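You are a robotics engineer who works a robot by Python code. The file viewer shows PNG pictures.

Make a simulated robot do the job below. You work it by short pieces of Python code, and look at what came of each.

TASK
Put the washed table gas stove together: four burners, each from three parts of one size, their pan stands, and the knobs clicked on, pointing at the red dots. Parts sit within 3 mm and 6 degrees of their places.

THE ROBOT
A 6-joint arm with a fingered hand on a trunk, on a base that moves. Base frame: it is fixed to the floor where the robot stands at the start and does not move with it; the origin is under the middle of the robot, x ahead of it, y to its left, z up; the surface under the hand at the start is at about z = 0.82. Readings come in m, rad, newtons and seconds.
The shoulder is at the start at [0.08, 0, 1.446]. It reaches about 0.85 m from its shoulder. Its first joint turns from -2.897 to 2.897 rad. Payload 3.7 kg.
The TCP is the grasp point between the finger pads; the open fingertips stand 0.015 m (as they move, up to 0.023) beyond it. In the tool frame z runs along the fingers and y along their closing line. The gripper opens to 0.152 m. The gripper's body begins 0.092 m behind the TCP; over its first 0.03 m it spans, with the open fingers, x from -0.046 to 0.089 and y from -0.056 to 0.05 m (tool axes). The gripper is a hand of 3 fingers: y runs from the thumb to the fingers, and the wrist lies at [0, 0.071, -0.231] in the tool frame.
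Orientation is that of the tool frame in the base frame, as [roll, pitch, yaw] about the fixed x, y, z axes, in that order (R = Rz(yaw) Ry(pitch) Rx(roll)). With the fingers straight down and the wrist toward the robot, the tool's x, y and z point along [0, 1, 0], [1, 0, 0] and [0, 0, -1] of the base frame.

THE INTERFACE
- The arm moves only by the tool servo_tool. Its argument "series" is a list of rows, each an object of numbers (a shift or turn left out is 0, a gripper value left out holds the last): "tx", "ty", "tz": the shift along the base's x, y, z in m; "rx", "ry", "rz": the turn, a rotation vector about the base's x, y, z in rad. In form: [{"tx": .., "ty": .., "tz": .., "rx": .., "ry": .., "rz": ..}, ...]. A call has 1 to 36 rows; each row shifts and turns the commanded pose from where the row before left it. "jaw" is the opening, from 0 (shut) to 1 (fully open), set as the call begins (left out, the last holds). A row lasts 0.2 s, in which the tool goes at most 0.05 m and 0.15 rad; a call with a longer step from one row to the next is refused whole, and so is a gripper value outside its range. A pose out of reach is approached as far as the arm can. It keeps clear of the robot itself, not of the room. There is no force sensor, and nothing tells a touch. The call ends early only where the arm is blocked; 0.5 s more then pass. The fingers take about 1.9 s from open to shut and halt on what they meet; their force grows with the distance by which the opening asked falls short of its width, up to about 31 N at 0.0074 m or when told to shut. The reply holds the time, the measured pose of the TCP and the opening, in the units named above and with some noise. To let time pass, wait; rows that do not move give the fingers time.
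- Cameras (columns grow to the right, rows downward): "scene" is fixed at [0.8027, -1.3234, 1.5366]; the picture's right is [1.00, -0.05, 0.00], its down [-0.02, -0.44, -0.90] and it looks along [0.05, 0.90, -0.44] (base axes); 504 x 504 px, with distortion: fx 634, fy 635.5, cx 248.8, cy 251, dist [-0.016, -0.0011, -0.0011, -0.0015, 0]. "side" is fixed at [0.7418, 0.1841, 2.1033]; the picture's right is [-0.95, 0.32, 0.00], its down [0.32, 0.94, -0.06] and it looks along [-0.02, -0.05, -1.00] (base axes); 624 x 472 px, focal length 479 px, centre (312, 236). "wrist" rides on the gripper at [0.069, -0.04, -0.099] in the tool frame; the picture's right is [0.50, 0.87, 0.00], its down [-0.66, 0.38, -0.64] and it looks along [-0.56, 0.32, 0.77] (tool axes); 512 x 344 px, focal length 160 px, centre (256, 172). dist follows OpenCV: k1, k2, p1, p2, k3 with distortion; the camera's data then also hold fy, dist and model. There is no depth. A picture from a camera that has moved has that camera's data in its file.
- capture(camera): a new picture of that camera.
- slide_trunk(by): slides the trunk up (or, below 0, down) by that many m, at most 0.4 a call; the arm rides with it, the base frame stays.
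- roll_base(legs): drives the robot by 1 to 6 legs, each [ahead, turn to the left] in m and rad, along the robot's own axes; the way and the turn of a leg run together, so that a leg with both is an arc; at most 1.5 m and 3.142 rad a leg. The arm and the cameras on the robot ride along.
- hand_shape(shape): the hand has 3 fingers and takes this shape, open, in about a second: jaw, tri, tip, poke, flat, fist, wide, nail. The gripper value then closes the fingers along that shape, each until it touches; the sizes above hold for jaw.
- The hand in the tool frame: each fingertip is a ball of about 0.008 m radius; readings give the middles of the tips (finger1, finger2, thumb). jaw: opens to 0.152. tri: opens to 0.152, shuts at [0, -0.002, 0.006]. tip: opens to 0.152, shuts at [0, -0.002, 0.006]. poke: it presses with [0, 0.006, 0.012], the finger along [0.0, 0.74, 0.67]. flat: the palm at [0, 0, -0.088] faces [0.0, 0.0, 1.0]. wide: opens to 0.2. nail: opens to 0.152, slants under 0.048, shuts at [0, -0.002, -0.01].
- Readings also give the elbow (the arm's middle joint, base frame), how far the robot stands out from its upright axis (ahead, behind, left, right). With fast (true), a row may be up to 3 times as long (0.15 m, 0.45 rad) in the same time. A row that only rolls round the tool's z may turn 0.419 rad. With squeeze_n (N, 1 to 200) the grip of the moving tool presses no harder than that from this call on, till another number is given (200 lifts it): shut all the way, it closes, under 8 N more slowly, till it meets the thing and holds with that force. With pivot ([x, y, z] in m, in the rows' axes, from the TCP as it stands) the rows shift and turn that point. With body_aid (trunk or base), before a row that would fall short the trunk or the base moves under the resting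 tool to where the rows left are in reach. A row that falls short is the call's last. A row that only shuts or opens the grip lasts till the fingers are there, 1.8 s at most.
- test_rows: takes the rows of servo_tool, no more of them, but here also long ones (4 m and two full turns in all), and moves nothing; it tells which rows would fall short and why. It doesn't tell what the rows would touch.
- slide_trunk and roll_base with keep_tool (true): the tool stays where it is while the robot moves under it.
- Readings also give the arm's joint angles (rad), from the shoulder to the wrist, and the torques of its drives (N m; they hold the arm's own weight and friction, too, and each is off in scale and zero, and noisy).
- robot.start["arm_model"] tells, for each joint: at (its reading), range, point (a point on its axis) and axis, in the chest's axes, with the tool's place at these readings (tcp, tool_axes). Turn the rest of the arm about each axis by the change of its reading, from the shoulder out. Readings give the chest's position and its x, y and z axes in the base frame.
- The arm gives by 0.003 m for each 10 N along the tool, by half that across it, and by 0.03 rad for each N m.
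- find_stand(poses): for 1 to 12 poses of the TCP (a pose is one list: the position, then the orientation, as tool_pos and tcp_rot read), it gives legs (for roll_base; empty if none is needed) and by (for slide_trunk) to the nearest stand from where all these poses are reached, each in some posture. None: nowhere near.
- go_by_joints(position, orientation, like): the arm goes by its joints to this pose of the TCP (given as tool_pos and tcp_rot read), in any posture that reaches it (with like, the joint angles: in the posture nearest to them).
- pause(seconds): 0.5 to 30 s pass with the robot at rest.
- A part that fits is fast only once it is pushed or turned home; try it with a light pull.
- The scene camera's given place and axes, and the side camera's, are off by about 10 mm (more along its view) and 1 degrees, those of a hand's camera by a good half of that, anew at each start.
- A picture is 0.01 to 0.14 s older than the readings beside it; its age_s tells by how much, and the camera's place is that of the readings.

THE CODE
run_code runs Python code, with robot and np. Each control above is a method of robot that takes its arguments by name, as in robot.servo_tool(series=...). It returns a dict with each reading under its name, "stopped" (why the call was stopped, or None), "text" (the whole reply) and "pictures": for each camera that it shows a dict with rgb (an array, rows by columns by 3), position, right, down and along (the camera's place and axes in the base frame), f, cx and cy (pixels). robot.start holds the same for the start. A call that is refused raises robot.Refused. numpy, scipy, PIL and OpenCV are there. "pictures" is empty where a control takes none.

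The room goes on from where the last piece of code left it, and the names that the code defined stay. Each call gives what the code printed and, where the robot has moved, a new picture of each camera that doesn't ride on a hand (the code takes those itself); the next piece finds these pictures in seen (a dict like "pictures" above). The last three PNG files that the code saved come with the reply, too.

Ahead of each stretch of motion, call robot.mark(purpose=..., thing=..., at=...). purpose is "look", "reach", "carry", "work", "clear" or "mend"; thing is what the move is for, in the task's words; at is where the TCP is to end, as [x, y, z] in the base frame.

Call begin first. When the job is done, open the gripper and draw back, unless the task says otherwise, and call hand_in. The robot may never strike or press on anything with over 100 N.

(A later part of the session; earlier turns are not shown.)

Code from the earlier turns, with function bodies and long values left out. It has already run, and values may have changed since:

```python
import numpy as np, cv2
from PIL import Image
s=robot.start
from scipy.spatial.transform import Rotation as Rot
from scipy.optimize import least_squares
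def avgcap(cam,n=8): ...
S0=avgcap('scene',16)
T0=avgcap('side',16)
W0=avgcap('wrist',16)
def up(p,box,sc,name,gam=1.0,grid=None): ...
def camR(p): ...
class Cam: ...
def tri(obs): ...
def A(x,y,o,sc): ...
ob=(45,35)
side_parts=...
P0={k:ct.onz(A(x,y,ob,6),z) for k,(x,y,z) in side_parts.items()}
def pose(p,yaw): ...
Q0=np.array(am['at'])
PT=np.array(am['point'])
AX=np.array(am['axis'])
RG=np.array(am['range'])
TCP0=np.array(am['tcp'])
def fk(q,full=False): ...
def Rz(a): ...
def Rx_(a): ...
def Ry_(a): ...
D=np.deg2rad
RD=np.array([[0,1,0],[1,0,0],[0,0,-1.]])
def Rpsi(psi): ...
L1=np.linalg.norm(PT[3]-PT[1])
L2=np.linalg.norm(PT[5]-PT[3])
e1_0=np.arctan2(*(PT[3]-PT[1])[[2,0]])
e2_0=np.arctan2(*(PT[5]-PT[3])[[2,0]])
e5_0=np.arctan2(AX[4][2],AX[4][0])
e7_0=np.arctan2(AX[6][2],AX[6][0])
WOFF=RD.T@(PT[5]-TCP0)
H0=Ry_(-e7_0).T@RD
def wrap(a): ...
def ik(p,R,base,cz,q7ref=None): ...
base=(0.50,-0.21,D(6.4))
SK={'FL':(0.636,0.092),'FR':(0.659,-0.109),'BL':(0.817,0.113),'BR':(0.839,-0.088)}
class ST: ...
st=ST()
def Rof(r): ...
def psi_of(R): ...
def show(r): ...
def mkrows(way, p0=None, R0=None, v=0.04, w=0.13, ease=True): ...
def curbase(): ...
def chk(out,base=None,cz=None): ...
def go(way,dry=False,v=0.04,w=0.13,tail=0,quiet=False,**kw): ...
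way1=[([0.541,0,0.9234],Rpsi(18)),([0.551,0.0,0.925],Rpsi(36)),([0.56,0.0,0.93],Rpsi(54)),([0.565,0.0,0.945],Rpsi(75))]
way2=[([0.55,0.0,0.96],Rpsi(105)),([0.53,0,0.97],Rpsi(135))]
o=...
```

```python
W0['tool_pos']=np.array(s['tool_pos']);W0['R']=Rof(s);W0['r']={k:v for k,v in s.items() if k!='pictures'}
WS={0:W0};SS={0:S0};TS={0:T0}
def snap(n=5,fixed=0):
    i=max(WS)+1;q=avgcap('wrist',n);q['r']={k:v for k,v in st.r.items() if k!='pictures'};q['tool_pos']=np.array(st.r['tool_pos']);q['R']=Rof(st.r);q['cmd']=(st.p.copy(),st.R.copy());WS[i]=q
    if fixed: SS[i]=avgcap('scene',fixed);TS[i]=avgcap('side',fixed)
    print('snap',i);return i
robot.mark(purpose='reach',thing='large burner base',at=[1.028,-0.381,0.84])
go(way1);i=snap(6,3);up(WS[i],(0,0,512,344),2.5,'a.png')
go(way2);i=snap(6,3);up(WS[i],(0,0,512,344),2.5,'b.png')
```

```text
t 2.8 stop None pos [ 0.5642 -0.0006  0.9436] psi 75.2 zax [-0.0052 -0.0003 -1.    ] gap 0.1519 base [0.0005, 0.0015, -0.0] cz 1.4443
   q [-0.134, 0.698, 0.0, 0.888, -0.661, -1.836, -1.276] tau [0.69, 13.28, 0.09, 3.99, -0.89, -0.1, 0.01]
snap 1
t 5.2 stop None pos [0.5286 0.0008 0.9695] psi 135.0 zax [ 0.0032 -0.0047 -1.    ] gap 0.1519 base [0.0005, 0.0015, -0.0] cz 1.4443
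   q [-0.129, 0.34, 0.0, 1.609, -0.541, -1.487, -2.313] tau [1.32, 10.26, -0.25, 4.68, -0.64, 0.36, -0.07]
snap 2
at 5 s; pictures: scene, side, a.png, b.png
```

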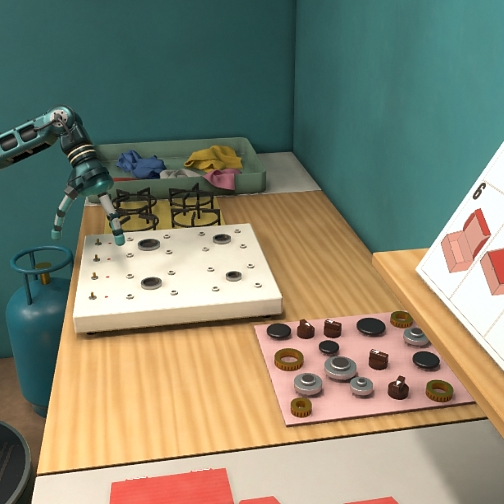

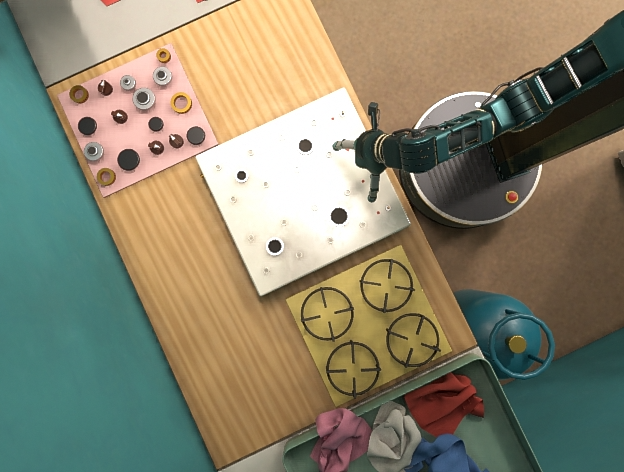

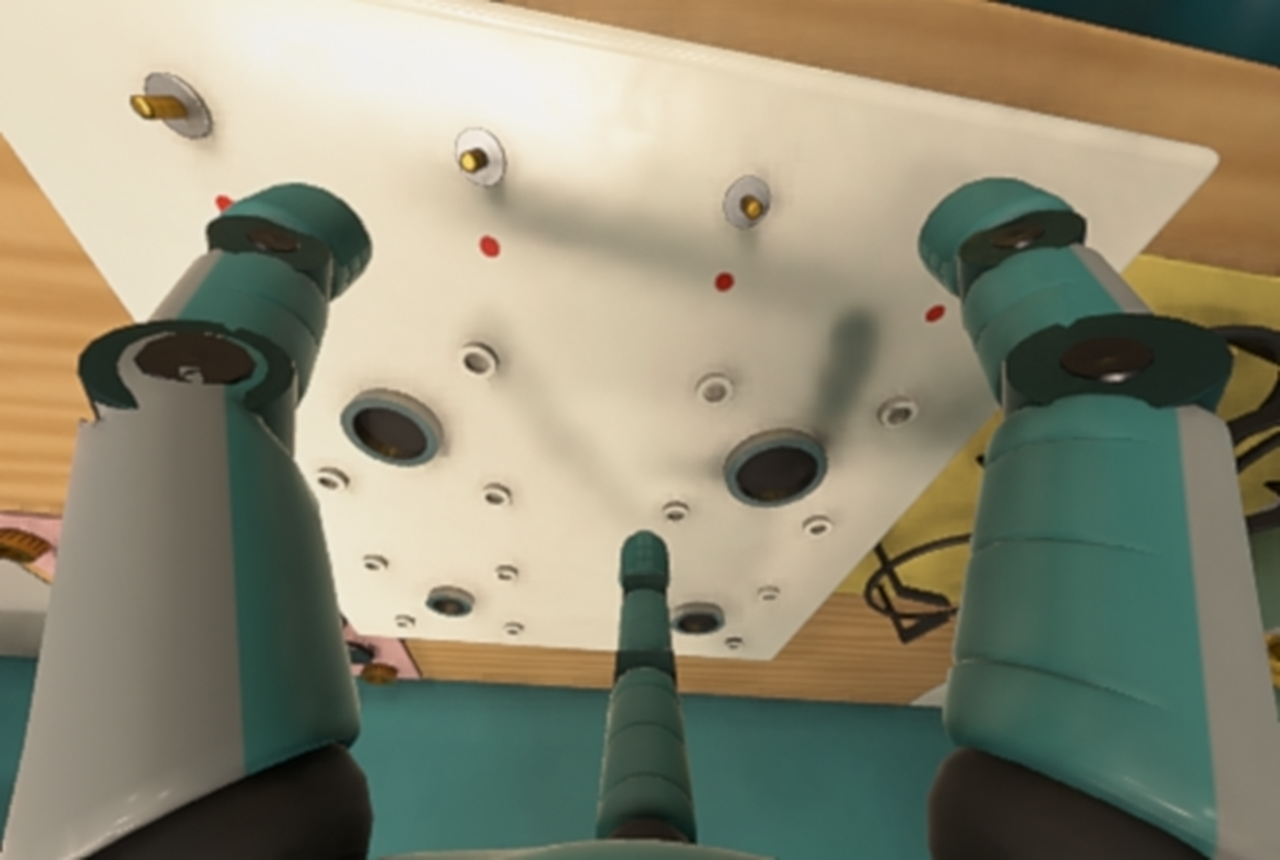

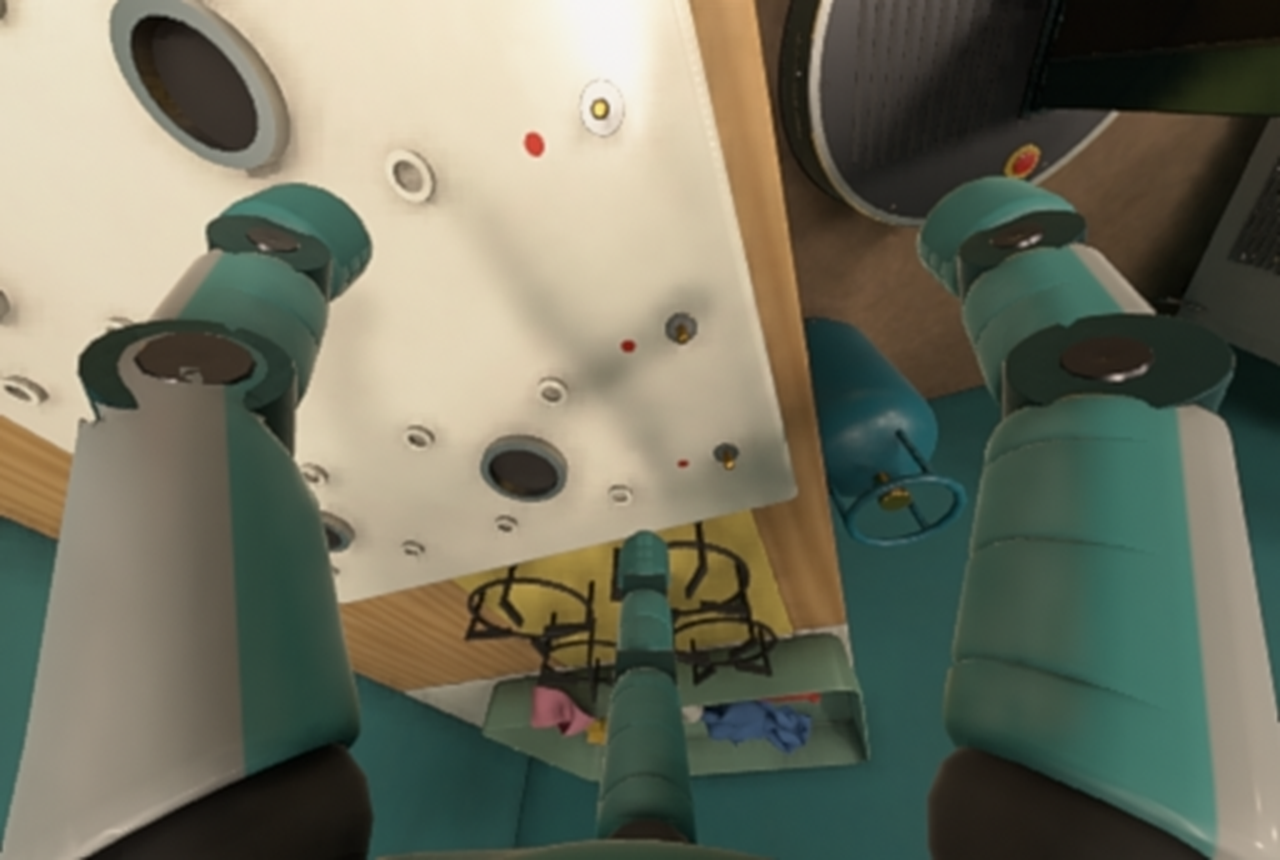

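```python
def toolcam(q): 
    R=camR(q);return q['R'].T@(q['position']-q['tool_pos']),R@q['R']
for i in WS: print(toolcam(WS[i])[0],toolcam(WS[i])[1].ravel())
HP0=np.mean([toolcam(WS[i])[0] for i in WS],0);HR0=Rot.from_matrix([toolcam(WS[i])[1] for i in WS]).mean().as_matrix()
OBS=[]
def addobs(cam,o,sc,d,sig=0.35):
    for k,(x,y) in d.items(): OBS.append([cam,k,A(x,y,o,sc),sig])
addobs(0,(160,60),5,dict(dot2=(611,253),dot1=(423,609),dot0=(317,806),wa2=(456,185),wa1=(306,574),wa0=(225,787),FL_fr=(888,320),FR_fl=(590,695),FR_bl=(878,780),FR_fr=(697,918),FR_br=(894,963),BR_fl=(1102,846),BR_fr=(1070,1001),FR=(654,836)))
addobs(1,(0,0),2.5,dict(dot1=(489,246),dot2=(724,282),dot3=(935,313),wa0=(177,105),wa1=(481,157),wa2=(747,201),FR_fl=(478,361),FL_fr=(714,390),FL_fl=(898,414),FR_br=(331,480),FR_bl=(495,495),FL_br=(675,512),FL_bl=(818,527),BR_fr=(374,564),BR_fl=(507,574),BL_fl=(769,595),BR_br=(404,623),BR_bl=(513,629),BL_bl=(734,644),FR=(389,430),FL=(776,470),BR=(449,604),BL=(698,621)),.5)
addobs(2,(0,0),2.5,dict(dot1=(534,144),dot2=(628,346),dot3=(683,463),wa1=(602,108),wa2=(681,328),wa3=(726,454),FR_fl=(409,176),FL_fr=(551,392),FL_br=(418,438),FL_fl=(620,495),FL_bl=(506,525),BL_fl=(412,549),FL=(524,471)),.5)
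addobs('S',(60,175),5,dict(dot0=(232,609),dot1=(238,510),dot2=(243,420),FR_fr=(349,604),FR_fl=(349,502),FL_fr=(349,398),FR_br=(570,585),FR_bl=(557,485),FL_br=(544,382),FL_bl=(533,304),BR_fr=(777,566),BR_fl=(752,468),BL_fr=(728,368),BL_fl=(708,291),BR_br=(990,547),BR_bl=(953,451),BL_br=(915,352),BL_bl=(887,277),FL=(445,343),FR=(457,533),BL=(810,313),BR=(868,497)))
addobs('T',(185,75),5,dict(dot0=(739,218),dot3=(966,688),FR_fr=(645,240),FR_br=(485,315),BR_fr=(329,388),BR_br=(166,463),BR_fl=(404,548),BR_bl=(241,622),FL_fr=(813,585),FL_br=(649,664),FL_fl=(888,748),FL_bl=(727,826),BL_fr=(495,738),BL_br=(330,815),BL_fl=(570,899),BL_bl=(406,978),FL=(771,704),FR=(602,353),BL=(449,856),BR=(283,502)))
# stove model
SN=['x','y','yaw','z','a','b','c','hc','hs','kx','kp','dx','hw','ky']
SV=np.array([0.737,0.002,D(6.4),0.865,0.091,0.101,0.048,0.004,0.008,-0.213,0.1,0.032,0.002,0.0])
def spt(k,v=None):
    v=SV if v is None else v
    x,y,yaw,z,a,b,c,hc,hs,kx,kp,dx,hw,ky=v[:14]
    if k[:3]=='dot': l=[kx+dx,ky+(int(k[3])-1.5)*kp,0.0003]
    elif k[:2]=='wa': l=[kx,ky+(int(k[2])-1.5)*kp,hw]
    else:
        l=[a*(1 if k[0]=='B' else -1),b*(1 if k[1]=='L' else -1),hs]
        if len(k)>2: l=[l[0]+c*(1 if k[3]=='b' else -1),l[1]+c*(1 if k[4]=='l' else -1),hc]
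    cy,sy=np.cos(yaw),np.sin(yaw)
    return np.array([x+cy*l[0]-sy*l[1],y+sy*l[0]+cy*l[1],z+l[2]])
def rv(v): return Rot.from_rotvec(v).as_matrix()
CAL=dict(h=np.zeros(6),S=np.zeros(6),T=np.zeros(6))
def wcam(i,h=None,e=None):
    q=WS[i];h=CAL['h'] if h is None else h
    e=CAL.get(i,np.zeros(6)) if e is None else e
    Rt=rv(e[3:])@q['R'];pt=q['tool_pos']+e[:3]
    return Cam(q,HR0@rv(h[3:]).T@Rt.T,pt+Rt@(HP0+h[:3]))
def fcam(n,e=None):
    q=S0 if n=='S' else T0;e=CAL[n] if e is None else e
    return Cam(q,camR(q)@rv(e[3:]).T,q['position']+e[:3])
def ba(verbose=True):
    global SV
    ids=sorted({o[0] for o in OBS if not isinstance(o[0],str)})
    x0=np.r_[SV,CAL['h'],CAL['S'],CAL['T'],np.concatenate([CAL.get(i,np.zeros(6)) for i in ids])];n=len(SV)
    def f(x,det=False):
        v=x[:n];h=x[n:n+6];cams={'S':fcam('S',x[n+6:n+12]),'T':fcam('T',x[n+12:n+18])}
        for j,i in enumerate(ids): cams[i]=wcam(i,h,x[n+18+6*j:n+24+6*j])
        P={k:spt(k,v) for k in {o[1] for o in OBS}}
        r=np.array([(cams[c].proj(P[k])-uv)/sg for c,k,uv,sg in OBS])
        if det: return r
        pr=[h/np.r_[[.005]*3,[.01]*3],x[n+6:n+18]/np.tile(np.r_[[.01]*3,[.017]*3],2),x[n+18:]/np.tile(np.r_[[.0003]*3,[.001]*3],len(ids))]
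        return np.r_[r.ravel(),np.concatenate(pr)]
    o=least_squares(f,x0,loss='soft_l1',f_scale=1.5,x_scale=0.001);x=o.x
    sd=np.sqrt(np.diag(np.linalg.inv(o.jac.T@o.jac)))
    SV=x[:n].copy();CAL['h']=x[n:n+6];CAL['S']=x[n+6:n+12];CAL['T']=x[n+12:n+18]
    for j,i in enumerate(ids): CAL[i]=x[n+18+6*j:n+24+6*j]
    r=f(x,True)
    if verbose:
        print({k:(round(float(a),4),round(float(b),4)) for k,a,b in zip(SN,SV,sd)});print('h',CAL['h'],sd[n:n+6]);print('S',CAL['S'],'T',CAL['T'])
        for c in ['S','T']+ids:
            m=[j for j,ob_ in enumerate(OBS) if ob_[0]==c];print(c,len(m),'rms px %.2f'%np.sqrt(np.mean([(r[j]*OBS[j][3])**2 for j in m])),CAL[c] if not isinstance(c,str) else '')
        print('out',[(OBS[j][0],OBS[j][1],np.round(r[j]*OBS[j][3],1)) for j in range(len(OBS)) if np.abs(r[j]).max()>2.5])
ba()
```

```text
[ 0.069  -0.0386 -0.0993] [ 0.5003  0.8659 -0.0009 -0.6633  0.3825 -0.6432 -0.5566  0.3224  0.7657]
[ 0.0661 -0.0397 -0.1021] [ 0.4993  0.8664 -0.0004 -0.6633  0.382  -0.6435 -0.5574  0.3215  0.7655]
[ 0.0668 -0.0416 -0.1002] [ 0.5     0.866  -0.0008 -0.6629  0.3821 -0.6439 -0.5573  0.3225  0.7651]
{'x': (0.7341, 0.0011), 'y': (0.0026, 0.0012), 'yaw': (0.1088, 0.0059), 'z': (0.8855, 0.0048), 'a': (0.0898, 0.0005), 'b': (0.0999, 0.0006), 'c': (0.0458, 0.0003), 'hc': (0.003, 0.0004), 'hs': (0.0064, 0.0005), 'kx': (-0.2128, 0.0012), 'kp': (0.0899, 0.0005), 'dx': (0.0281, 0.0003), 'hw': (0.0015, 0.0005), 'ky': (-0.0001, 0.0002)}
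h [-0.0091  0.0059  0.0016  0.005  -0.0055  0.0125] [0.0005 0.0006 0.0045 0.002  0.002  0.006 ]
S [-0.0013  0.0019  0.0054  0.0083  0.0102 -0.0044] T [-0.0034  0.0023 -0.0008 -0.004   0.0006 -0.0036]
S 22 rms px 0.16 
T 20 rms px 0.18 
0 14 rms px 13.72 [-0.0001 -0.0002 -0.0004  0.0008  0.001  -0.0004]
1 23 rms px 0.38 [ 0.      0.0007  0.0008  0.0009 -0.0014 -0.0001]
2 13 rms px 0.23 [ 0.0001 -0.0002 -0.0001 -0.0002 -0.0002  0.0004]
out [(0, 'FR_fr', array([-48.1, -10.4])), (0, 'FR_br', array([-39.1,  -8.5])), (0, 'BR_fr', array([-34.6,  -7.1])), (1, 'FL', array([-0.2,  1.4]))]
at 5 s; pictures: none, as the robot has not moved
```

```python
ren={'FR_fr':'FR_br','FR_br':'BR_fr','BR_fr':'BR_br'}
for o in OBS:
    if o[0]==0 and o[1] in ren: o[1]=ren[o[1]]
W0['cmd']=(np.array([0.5384,0,0.9234]),Rpsi(0))
for i,q in WS.items():
    pc,Rc=q['cmd'];r=q['r'];pf,Rf=fk(np.array(r['joint angles']));pf=pf+np.array([0,0,1.446])
    Rcam=camR(q).T@HR0;pcam=q['position']-Rcam@np.array([0.069,-0.04,-0.099])
    f=lambda R:Rot.from_matrix(R@Rc.T).as_rotvec()*1000
    print(i,'read',(q['tool_pos']-pc)*1000,f(q['R']),'\n   cam',(pcam-pc)*1000,f(Rcam),'\n   fk',(pf-pc)*1000,f(Rf))
p=robot.capture(camera='wrist')['pictures']['wrist'];print(p['position'],WS[2]['position'])
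ba()
```

```text
0 read [ 0.  -0.1  0. ] [-0.0004  0.5927  1.2037] 
   cam [1.4542 0.0127 0.2434] [0.4646 0.613  1.6664] 
   fk [-0.01    0.      0.4719] [-0.1  -0.24 -0.  ]
1 read [-0.8 -0.6 -1.4] [-0.2553  5.2413  4.2107] 
   cam [ 2.11   -1.1082  1.6874] [-0.608   5.213   3.5674] 
   fk [-0.6215 -0.234   0.5256] [0.8821 5.3464 2.5021]
2 read [-1.4  0.8 -0.5] [-4.663  -3.2456 -0.8027] 
   cam [1.2752 1.2486 0.7467] [-4.1687 -3.2421 -0.6205] 
   fk [-0.0852  0.5722 -0.1824] [-5.6222 -1.3513  1.206 ]
[ 0.5104 -0.0754  1.07  ] [ 0.5104 -0.0754  1.07  ]
{'x': (0.734, 0.0011), 'y': (0.0028, 0.0012), 'yaw': (0.1085, 0.0059), 'z': (0.8858, 0.0049), 'a': (0.0899, 0.0005), 'b': (0.0999, 0.0005), 'c': (0.0458, 0.0003), 'hc': (0.003, 0.0004), 'hs': (0.0066, 0.0005), 'kx': (-0.2127, 0.0012), 'kp': (0.0899, 0.0005), 'dx': (0.028, 0.0003), 'hw': (0.0013, 0.0004), 'ky': (-0.0002, 0.0002)}
h [-0.0087  0.0053  0.0019  0.0017 -0.008   0.0113] [0.0005 0.0005 0.0045 0.0017 0.0018 0.0059]
S [-0.0016  0.0014  0.0059  0.0084  0.0102 -0.0046] T [-0.0035  0.0024 -0.     -0.0039  0.0006 -0.0037]
S 22 rms px 0.15 
T 20 rms px 0.18 
0 14 rms px 0.16 [-0.0001 -0.0002 -0.0004  0.0001  0.0003  0.0001]
1 23 rms px 0.37 [-0.      0.0007  0.0008  0.0005 -0.0004 -0.0005]
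2 13 rms px 0.24 [ 0.0001 -0.0002 -0.0001 -0.0003 -0.0001  0.0003]
out [(1, 'FL', array([-0.1,  1.5]))]
at 5 s; pictures: none, as the robot has not moved
```

```python
from PIL import ImageDraw
def crop(q,c,half,sc,gam=1.0):
    a=q['rgb'] if isinstance(q,dict) else q
    if gam!=1: a=(255*(a/255.)**gam).astype(np.uint8)
    hx,hy=(half,half) if np.ndim(half)==0 else half
    x0,y0=int(round(c[0]-hx)),int(round(c[1]-hy))
    im=Image.fromarray(a).crop((x0,y0,x0+2*hx,y0+2*hy)).resize((int(2*hx*sc),int(2*hy*sc)),Image.BICUBIC)
    return im,np.array([x0,y0])
def tile(ims,nc,name):
    w=max(i.width for i in ims);h=max(i.height for i in ims);nr=(len(ims)+nc-1)//nc
    o=Image.new('RGB',(w*nc+2*(nc-1),h*nr+2*(nr-1)))
    for j,i in enumerate(ims): o.paste(i,((j%nc)*(w+2),(j//nc)*(h+2)))
    o.save(name)
def poly(im,o,sc,uv,col=(255,0,0),dots=True):
    d=ImageDraw.Draw(im);P=(np.atleast_2d(uv)-o)*sc
    if dots:
        for p in P: d.rectangle([p[0]-.5,p[1]-.5,p[0]+.5,p[1]+.5],fill=col)
    else: d.line([tuple(p) for p in P],fill=col)
def sphere_outline(cam,X,r,n=32):
    d=X-cam.pos;L=np.linalg.norm(d);d=d/L;u=np.cross(d,[0.1,0.2,1]);u/=np.linalg.norm(u);v=np.cross(d,u);t=np.linspace(0,2*np.pi,n,endpoint=False)
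    return cam.proj(X-d*r*r/L+r*np.sqrt(1-r*r/L/L)*(np.outer(np.cos(t),u)+np.outer(np.sin(t),v)))
def circ(c,r,n=48,a0=0,a1=360):
    t=D(np.linspace(a0,a1,n,endpoint=(a1-a0<360)));return np.asarray(c)+r*np.stack([np.cos(t),np.sin(t),0*t],-1)
def tips(i):
    q=WS[i];e=CAL.get(i,np.zeros(6));return q['tool_pos']+e[:3]+np.array(q['r']['fingertips'])@(rv(e[3:])@q['R']).T
ims=[]
for i in (0,1,2):
    for n,Q in (('S',SS),('T',TS)):
        c=fcam(n)
        for X in tips(i):
            im,o=crop(Q[i],c.proj(X),12,8,.8);poly(im,o,8,sphere_outline(c,X,.008));ims.append(im)
tile(ims,6,'a.png')
c=wcam(2);im,o=crop(WS[2],(256,150),(200,110),3)
for X in tips(2): poly(im,o,3,sphere_outline(c,X,.008,60))
im.save('b.png')
```

```text
at 5 s; pictures: a.png, b.png
```

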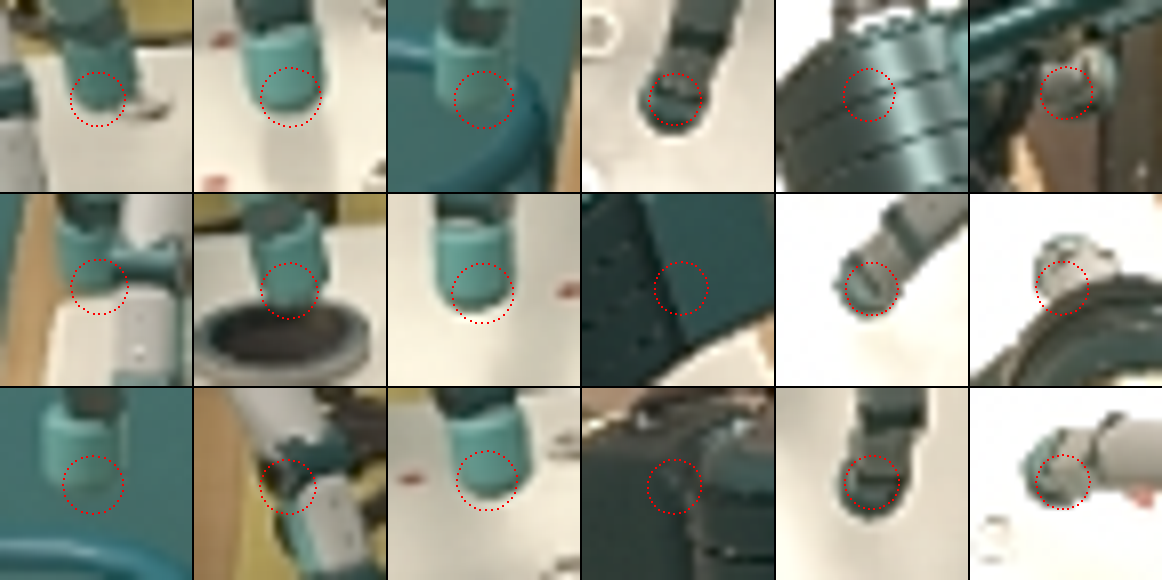

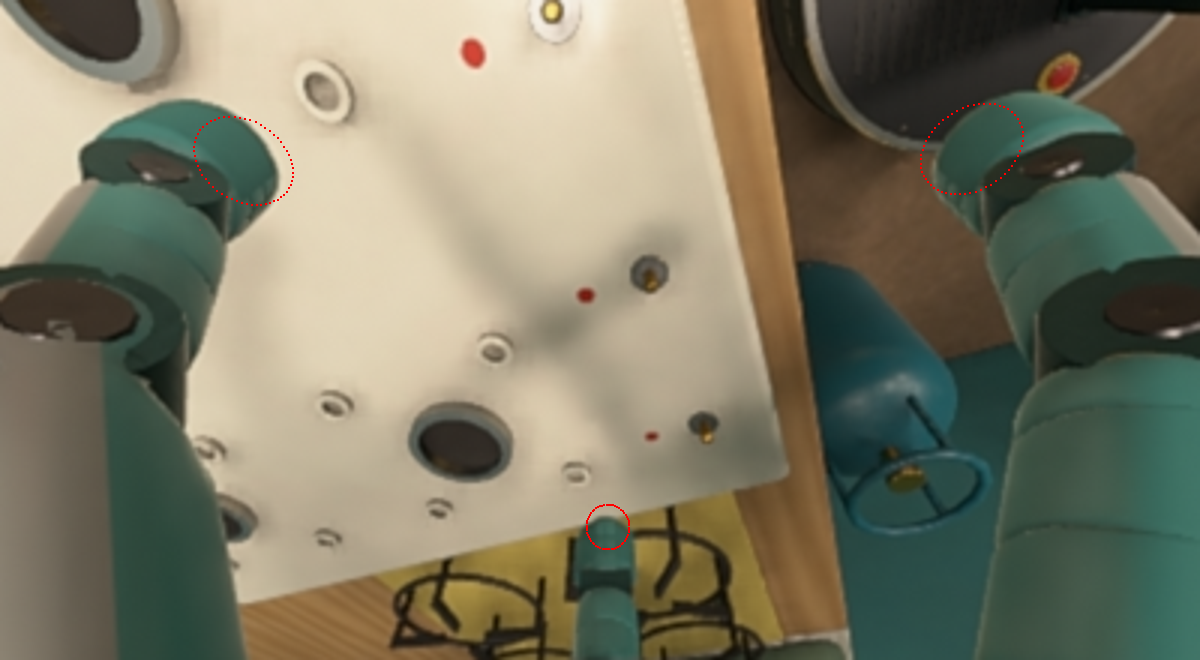

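```python
def sync(r,quiet=False):
    st.r=r;st.log.append({k:v for k,v in r.items() if k!='pictures'})
    if not quiet: show(r)
def roll(legs,**kw):
    b0,_=curbase();r=robot.roll_base(legs=legs,**kw);sync(r);b1,_=curbase()
    if not kw.get('keep_tool'):
        Rd=Rz(b1[2]-b0[2]);st.p=np.array([b1[0],b1[1],0])+Rd@(st.p-np.array([b0[0],b0[1],0]));st.R=Rd@st.R
    print('cmd est',st.p,psi_of(st.R));return r
def trunk(by,**kw):
    r=robot.slide_trunk(by=by,**kw);sync(r)
    if not kw.get('keep_tool'): st.p=st.p+np.array([0,0,by])
    print('cmd est',st.p);return r
roll([[0,float(D(-50))]])
i=snap(6,2);up(WS[i],(0,0,512,344),2.5,'a.png',.6)
```

```text
t 8.0 stop None pos [ 0.3404 -0.4066  0.9683] psi 84.8 zax [-0.0014 -0.0045 -1.    ] gap 0.1519 base [0.0018, 0.0024, -0.879] cz 1.4443
   q [-0.129, 0.339, 0.0, 1.609, -0.541, -1.487, -2.309] tau [0.0, 10.86, 0.07, 4.56, -0.77, 0.4, 0.05]
cmd est [ 0.3384 -0.4063  0.97  ] 84.63700980800063
snap 3
at 8 s; pictures: scene, side, a.png
```

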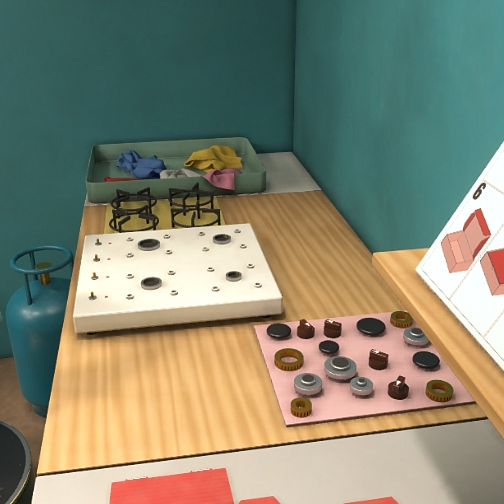

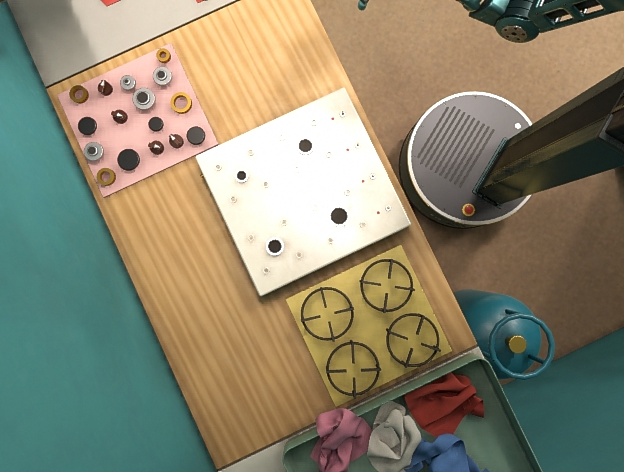

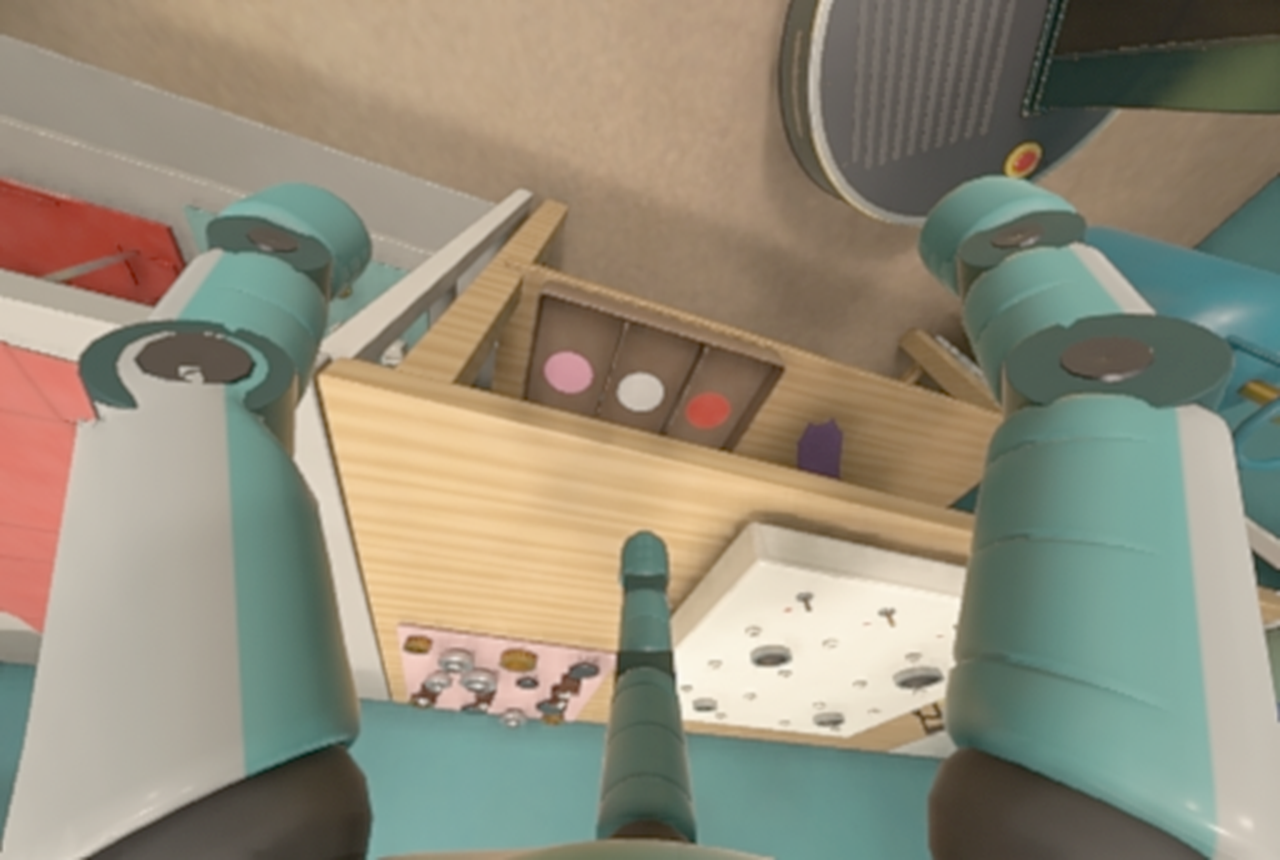

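```python
import inspect
HZ=[0.0075,0.002]
src=inspect.getsource(ba) if False else None
def ba(verbose=True):
    global SV
    ids=sorted({o[0] for o in OBS if not isinstance(o[0],str)})
    x0=np.r_[SV,CAL['h'],CAL['S'],CAL['T'],np.concatenate([CAL.get(i,np.zeros(6)) for i in ids])];n=len(SV)
    def f(x,det=False):
        v=x[:n];h=x[n:n+6];cams={'S':fcam('S',x[n+6:n+12]),'T':fcam('T',x[n+12:n+18])}
        for j,i in enumerate(ids): cams[i]=wcam(i,h,x[n+18+6*j:n+24+6*j])
        P={k:spt(k,v) for k in {o[1] for o in OBS}}
        r=np.array([(cams[c].proj(P[k])-uv)/sg for c,k,uv,sg in OBS])
        if det: return r
        pr=[(h-np.r_[0,0,HZ[0],0,0,0])/np.r_[.008,.008,HZ[1],[.01]*3],x[n+6:n+18]/np.tile(np.r_[[.01]*3,[.017]*3],2),x[n+18:]/np.tile(np.r_[[.0008]*3,[.001]*3],len(ids))]
        return np.r_[r.ravel(),np.concatenate(pr)]
    o=least_squares(f,x0,loss='soft_l1',f_scale=1.5,x_scale=0.001);x=o.x
    sd=np.sqrt(np.diag(np.linalg.inv(o.jac.T@o.jac)))
    SV=x[:n].copy();CAL['h']=x[n:n+6];CAL['S']=x[n+6:n+12];CAL['T']=x[n+12:n+18]
    for j,i in enumerate(ids): CAL[i]=x[n+18+6*j:n+24+6*j]
    r=f(x,True)
    if verbose:
        print({k:(round(float(a),4),round(float(b),4)) for k,a,b in zip(SN,SV,sd)});print('h',CAL['h'],sd[n:n+6]);print('S',CAL['S'],'T',CAL['T'])
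        for c in ['S','T']+ids:
            m=[j for j,ob_ in enumerate(OBS) if ob_[0]==c];print(c,len(m),'rms px %.2f'%np.sqrt(np.mean([(r[j]*OBS[j][3])**2 for j in m])),CAL[c] if not isinstance(c,str) else '')
        print('out',[(OBS[j][0],OBS[j][1],np.round(r[j]*OBS[j][3],1)) for j in range(len(OBS)) if np.abs(r[j]).max()>2.5])
ba()
c=wcam(3);u=lambda x,y:np.array([x,y])/2.5
print('cam',c.pos)
print('leg feet',[c.onz(u(*a),0) for a in [(548,199),(568,207),(916,328),(900,346),(520,188),(533,194)]])
print('top corner',c.onz(u(318,375),.827),c.onz(u(960,530),.827))
for z in (.15,.2,.25,.3,.35,.4): print(z,c.onz(u(528,263),z),c.onz(u(995,413),z))
up(WS[3],(180,60,420,220),5,'a.png',.8)
```

```text
{'x': (0.7344, 0.0013), 'y': (0.0034, 0.0013), 'yaw': (0.1119, 0.0058), 'z': (0.88, 0.0024), 'a': (0.0901, 0.0005), 'b': (0.1001, 0.0006), 'c': (0.046, 0.0003), 'hc': (0.003, 0.0004), 'hs': (0.0067, 0.0005), 'kx': (-0.2132, 0.0012), 'kp': (0.0901, 0.0006), 'dx': (0.028, 0.0003), 'hw': (0.0013, 0.0004), 'ky': (-0.0002, 0.0002)}
h [-0.0086  0.005   0.0075  0.0009 -0.0087  0.0078] [0.0007 0.0008 0.002  0.0017 0.0018 0.0058]
S [ 0.0028 -0.0009  0.0023  0.008   0.0098 -0.0015] T [-0.0037  0.0021 -0.0024 -0.0028  0.0007 -0.0004]
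S 22 rms px 0.14 
T 20 rms px 0.18 
0 14 rms px 0.15 [-0.0002 -0.0004 -0.0007  0.      0.0001  0.0001]
1 23 rms px 0.36 [-0.      0.0008  0.0011  0.0002 -0.0001 -0.0006]
2 13 rms px 0.23 [ 0.0002 -0.0004 -0.0002 -0.     -0.0001  0.0004]
out [(1, 'FL', array([-0.1,  1.4]))]
cam [ 0.2788 -0.4357  1.0615]
leg feet [array([ 0.5462, -0.5603,  0.    ]), array([ 0.5428, -0.5125,  0.    ]), array([0.4263, 0.4845, 0.    ]), array([0.4872, 0.4885, 0.    ]), array([ 0.5512, -0.6253,  0.    ]), array([ 0.5507, -0.5949,  0.    ])]
top corner [ 0.5087 -0.5791  0.827 ] [ 0.4467 -0.0222  0.827 ]
0.15 [ 0.648  -0.5486  0.15  ] [0.5024 0.7728 0.15  ]
0.2 [ 0.6277 -0.5424  0.2   ] [0.4901 0.7065 0.2   ]
0.25 [ 0.6075 -0.5362  0.25  ] [0.4779 0.6402 0.25  ]
0.3 [ 0.5872 -0.53    0.3   ] [0.4656 0.5739 0.3   ]
0.35 [ 0.567  -0.5238  0.35  ] [0.4534 0.5076 0.35  ]
0.4 [ 0.5467 -0.5176  0.4   ] [0.4411 0.4414 0.4   ]
at 8 s; pictures: a.png
```

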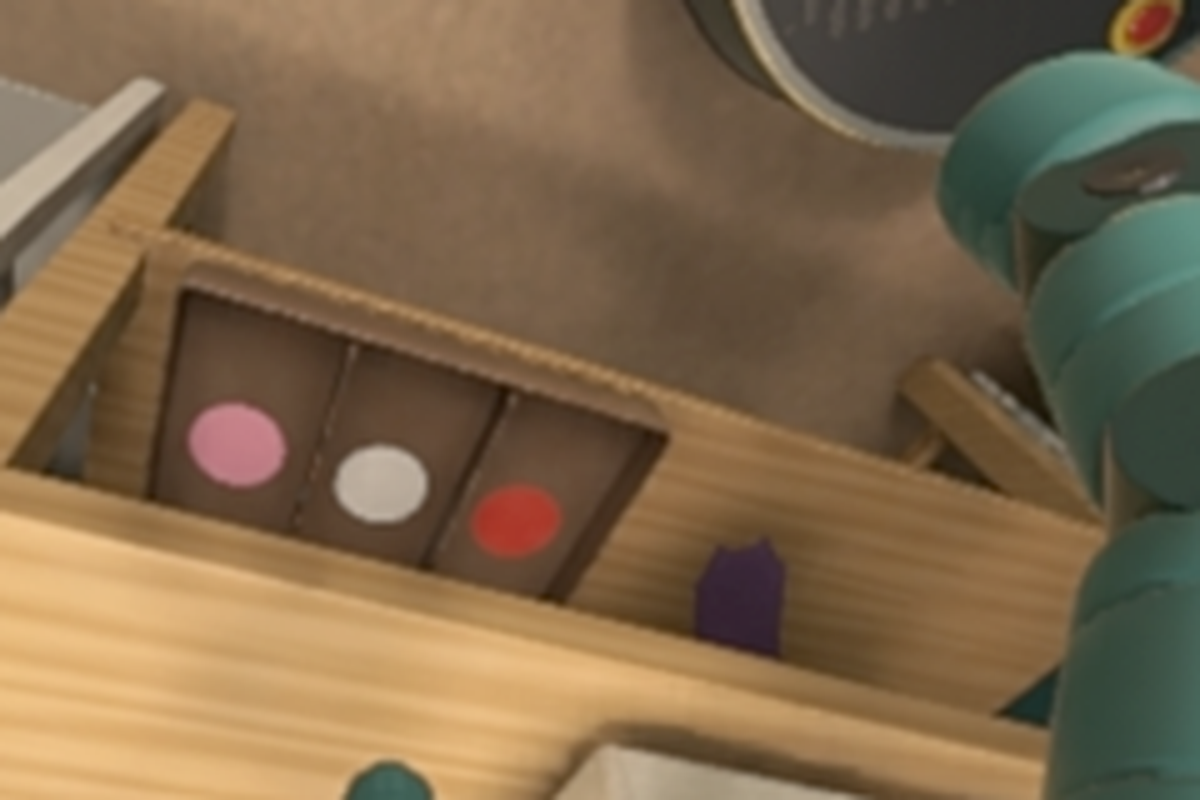

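```python
cS,cT=fcam('S'),fcam('T')
TH=SV[2];nv=np.array([np.cos(TH),np.sin(TH),0]);tv=np.array([-np.sin(TH),np.cos(TH),0])
nt=lambda p:np.array([np.dot(p,nv),np.dot(p,tv),p[2]])
print('button',tri([(cT,A(659,985,(380,0),5)),(wcam(2),u(1023,161))]))
print('col corner',tri([(cT,A(604,908,(380,0),5)),(wcam(2),u(1025,112))]))
for k,(a,b) in {'pink0':((46,153),(1040,655)),'pink1':((207,655),(755,52)),'capL':((630,155),(502,748)),'ringL':((220,305),(816,404))}.items():
    print(k,*tri([(cS,A(*a,(245,295),5)),(cT,A(*b,(45,35),6))]))
print('yellow corner',tri([(cS,A(1110,170,(105,180),10)),(cT,A(365,1028,(275,235),6))]))
print('table',[nt(cT.onz(np.array(x,float),.827)) for x in [(311,0),(478,346),(400,180),(46,87),(217,470),(243,0)]])
lw=[nt(cT.onz(np.array(x,float),0)) for x in [(505,385),(623,328)]];print('left wall',lw)
for uv in [(295.5,5),(293.5,140)]:
    d=cS.ray(np.array(uv));k=(np.mean([l[1] for l in lw])-cS.pos@tv)/(d@tv);print('corner',nt(cS.pos+k*d))
print('corner tri',nt(tri([(cS,np.array([293.5,152.])),(wcam(2),u(531,752))])[0]))
P1={k:cT.onz(A(x,y,ob,6),z+.014) for k,(x,y,z) in side_parts.items()}
for k,v in P1.items():print(k,v,nt(v))
up(TS[3],(400,0,624,240),5,'a.png',.6)
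```

```text
button (array([-0.0834,  0.1922,  0.2453]), [array([-0.,  0.]), array([ 0.1, -0. ])])
col corner (array([-0.0652,  0.1206,  0.244 ]), [array([ 0.1, -0.2]), array([-0.3,  0.2])])
pink0 [ 0.8727 -0.2013  0.8262] [array([-0.,  0.]), array([-0.,  0.])]
pink1 [ 0.9075 -0.5089  0.8237] [array([ 0.5, -0.1]), array([ 0.3, -0.1])]
capL [ 1.111  -0.2362  0.8362] [array([ 0.1, -0. ]), array([ 0.1, -0. ])]
ringL [ 0.93   -0.3369  0.8418] [array([-0.1,  0. ]), array([-0.,  0.])]
yellow corner (array([0.8002, 0.5572, 0.8266]), [array([-0.1,  0. ]), array([-0.1,  0. ])])
table [array([ 0.4471, -0.5526,  0.827 ]), array([0.4522, 0.4838, 0.827 ]), array([0.4447, 0.0001, 0.827 ]), array([ 1.2017, -0.6406,  0.827 ]), array([1.2052, 0.4785, 0.827 ]), array([ 0.6158, -0.6326,  0.827 ])]
left wall [array([0.225 , 0.9302, 0.    ]), array([-0.348,  0.932,  0.   ])]
corner [1.2159 0.9311 1.35  ]
corner [1.2182 0.9311 0.861 ]
corner tri [1.2166 0.9274 0.8205]
ringS [ 0.9346 -0.4734  0.846 ] [ 0.8759 -0.5748  0.846 ]
baseM1 [ 0.9541 -0.4188  0.849 ] [ 0.9013 -0.5228  0.849 ]
baseS [ 1.0468 -0.4314  0.849 ] [ 0.9921 -0.5456  0.849 ]
baseL [ 1.0197 -0.3761  0.849 ] [ 0.9713 -0.4876  0.849 ]
ringL [ 0.9293 -0.3351  0.846 ] [ 0.886  -0.4368  0.846 ]
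knobA [ 1.1088 -0.4359  0.849 ] [ 1.0532 -0.557   0.849 ]
ringM1 [ 1.1811 -0.4465  0.846 ] [ 1.1238 -0.5757  0.846 ]
knobB [ 1.0942 -0.3497  0.849 ] [ 1.0483 -0.4697  0.849 ]
capM1 [ 1.1863 -0.3573  0.842 ] [ 1.1389 -0.4875  0.842 ]
capS [ 1.0117 -0.3026  0.842 ] [ 0.9716 -0.4137  0.842 ]
capM2 [ 0.9203 -0.2383  0.842 ] [ 0.888  -0.3396  0.842 ]
knobC [ 0.9732 -0.2388  0.849 ] [ 0.9405 -0.346   0.849 ]
knobD [ 1.0276 -0.2385  0.849 ] [ 0.9945 -0.3518  0.849 ]
baseM2 [ 1.1887 -0.2839  0.849 ] [ 1.1495 -0.4149  0.849 ]
capL [ 1.1096 -0.2343  0.842 ] [ 1.0764 -0.3568  0.842 ]
ringM2 [ 1.1789 -0.2091  0.846 ] [ 1.1482 -0.3395  0.846 ]
at 8 s; pictures: a.png
```

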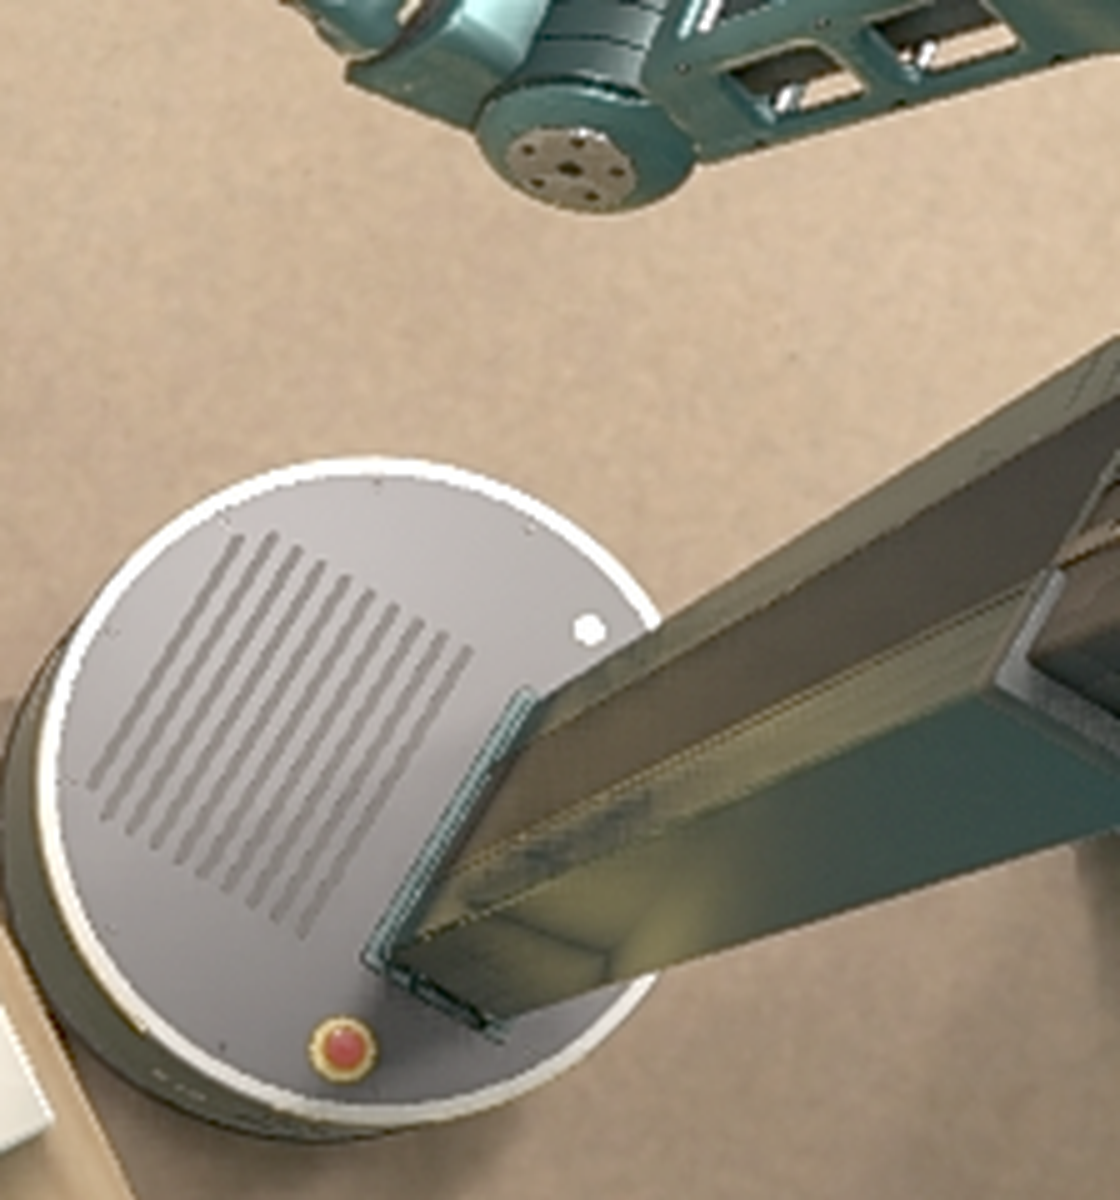

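```python
b,_=curbase();b=np.array(b);dth=TH-b[2];t0=np.dot([b[0],b[1],0],tv);d1=(-0.243-t0)/np.sin(-dth);rho=0.2;tl=rho*np.tan(dth/2)
print(d1,tl,dth)
roll([[float(d1-tl),0],[float(rho*dth),float(dth)]])
b,_=curbase();print(nt(np.array([b[0],b[1],0])),np.degrees(b[2]))
i=snap(6,0);up(WS[i],(0,0,512,344),2.5,'a.png')
```

```text
0.293095479662265 0.10808494508162701 0.9909240834356845
t 12.6 stop None pos [ 0.8211 -0.1252  0.9687] psi 144.1 zax [ 0.0042 -0.0055 -1.    ] gap 0.1519 base [0.2963, -0.2084, 0.16] cz 1.4451
   q [-0.129, 0.339, 0.0, 1.609, -0.541, -1.487, -2.309] tau [0.04, 11.14, -0.08, 4.54, -0.78, 0.33, -0.05]
cmd est [ 0.8193 -0.1255  0.97  ] 144.16732472209316
[ 0.2712 -0.2402  0.    ] 9.167324722093172
snap 4
at 13 s; pictures: scene, side, a.png
```

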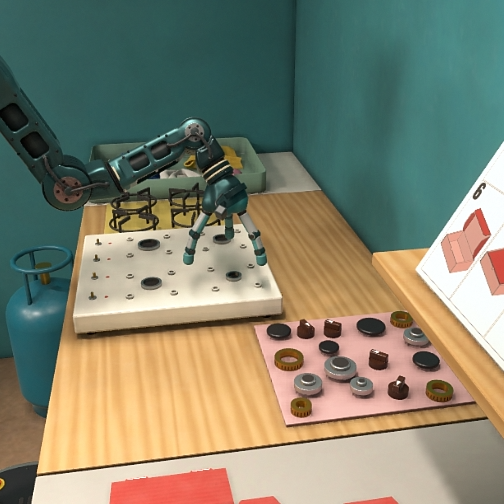

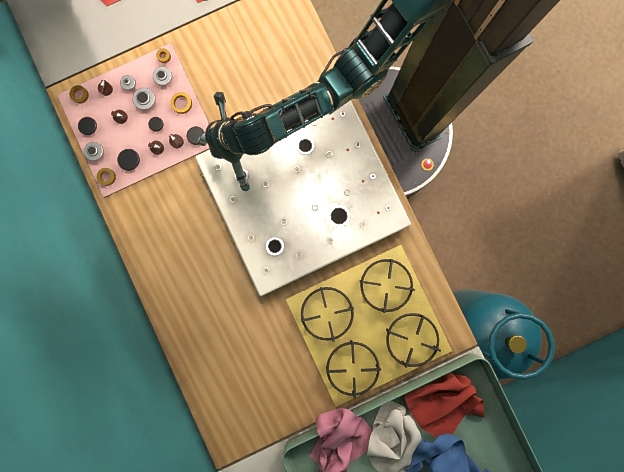

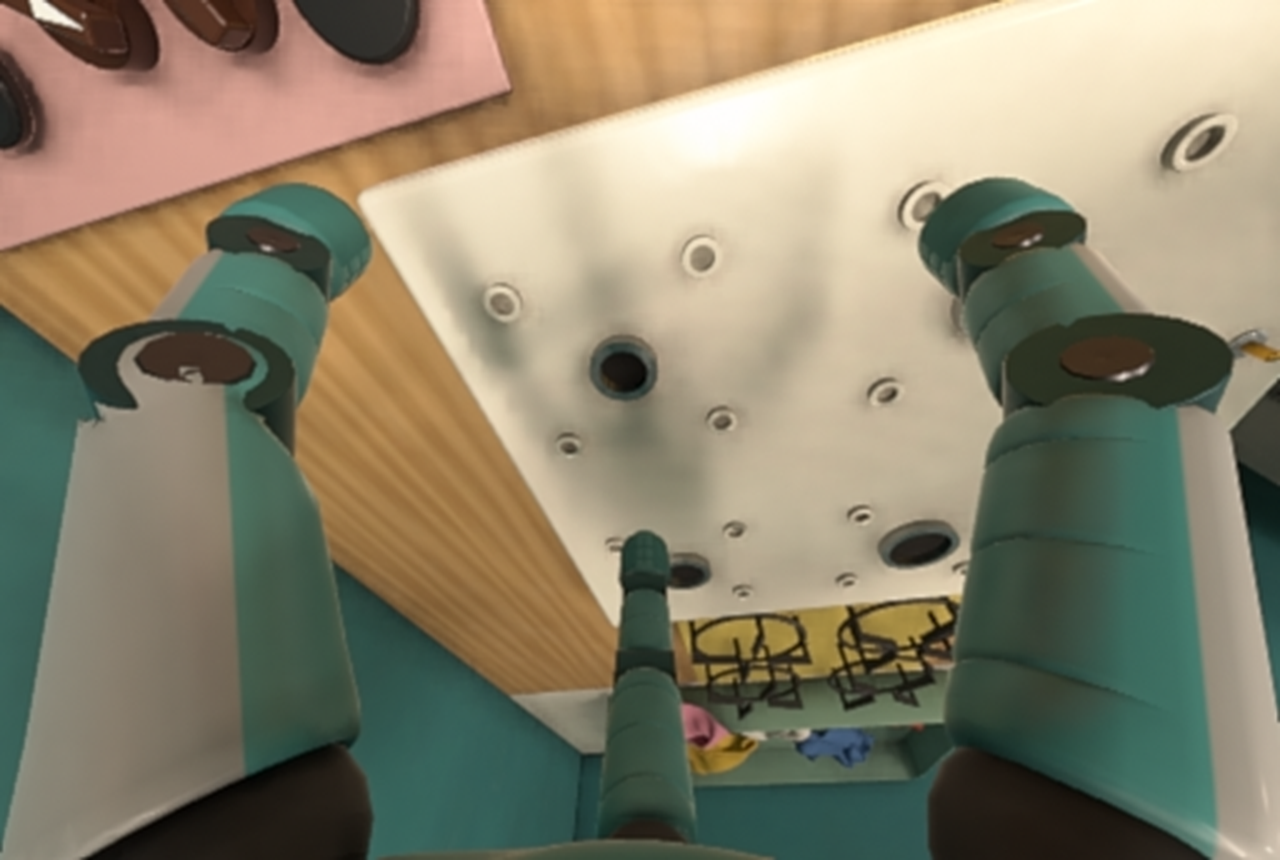

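```python
d4=dict(BR_br=(502,303),BR_fr=(701,257),BR_bl=(568,446),BR_fl=(721,420),FR_bl=(884,392),FR_fr=(1204,142),BL_fr=(734,531),FL_br=(861,516),BL_fl=(742,593),FL_bl=(847,582),BR=(622,370),FL=(920,547))
c=wcam(4);print({k:np.round(u(*v)-c.proj(spt(k)),1) for k,v in d4.items()})
addobs(4,(0,0),2.5,d4,.5);ba()
roll([[0.06,-0.055],[0.146,0]])
b,_=curbase();print(nt(np.array([b[0],b[1],0])),np.degrees(b[2]))
i=snap(6,0);up(WS[i],(0,0,512,344),2.5,'a.png')
```

```text
{'BR_br': array([-1.6,  0.6]), 'BR_fr': array([-1.5,  0.4]), 'BR_bl': array([-1.4,  0.4]), 'BR_fl': array([-1.2,  0.1]), 'FR_bl': array([-1.9, -0.1]), 'FR_fr': array([-0.1,  0.2]), 'BL_fr': array([-1.2,  0. ]), 'FL_br': array([-0.8,  0.3]), 'BL_fl': array([-0.9,  0.5]), 'FL_bl': array([-0.8,  0.3]), 'BR': array([-1.7, -0.2]), 'FL': array([-0.5, -0.5])}
{'x': (0.7352, 0.0006), 'y': (0.0038, 0.0006), 'yaw': (0.1131, 0.0032), 'z': (0.8796, 0.0022), 'a': (0.0905, 0.0003), 'b': (0.1005, 0.0003), 'c': (0.0462, 0.0002), 'hc': (0.0031, 0.0004), 'hs': (0.0066, 0.0005), 'kx': (-0.214, 0.0007), 'kp': (0.0904, 0.0004), 'dx': (0.0281, 0.0002), 'hw': (0.0012, 0.0004), 'ky': (-0.0002, 0.0002)}
h [-0.0083  0.005   0.0078  0.0004 -0.0098  0.0065] [0.0007 0.0007 0.002  0.0015 0.0015 0.0032]
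S [ 0.0051 -0.0057  0.005   0.0077  0.0096 -0.0006] T [-0.0033  0.0024  0.0021 -0.0021  0.0004  0.0008]
S 22 rms px 0.15 
T 20 rms px 0.18 
0 14 rms px 0.15 [-0.0003 -0.0003 -0.0006  0.0001  0.      0.0001]
1 23 rms px 0.35 [ 0.0001  0.0008  0.0013  0.0002  0.0001 -0.0006]
2 13 rms px 0.22 [ 0.0004 -0.0004 -0.     -0.     -0.0002  0.0004]
4 12 rms px 0.34 [-0.0003  0.     -0.0004  0.0002 -0.0001  0.    ]
out [(1, 'FL', array([-0.2,  1.4]))]
t 18.7 stop stopped in leg 2: the robot was blocked (the scanner: something stands in the base's way); the commanded pose is now the measured one pos [ 1.0042 -0.1358  0.9684] psi 140.6 zax [ 0.0036 -0.0029 -1.    ] gap 0.1519 base [0.4778, -0.1892, 0.103] cz 1.4457
   q [-0.129, 0.339, 0.0, 1.609, -0.541, -1.487, -2.309] tau [0.43, 10.53, 0.17, 4.78, -0.68, 0.42, 0.01]
cmd est [ 1.0046 -0.1362  0.97  ] 140.90146528984747
[ 0.4537 -0.2414  0.    ] 5.901465289847479
snap 5
at 19 s; pictures: scene, side, a.png
```

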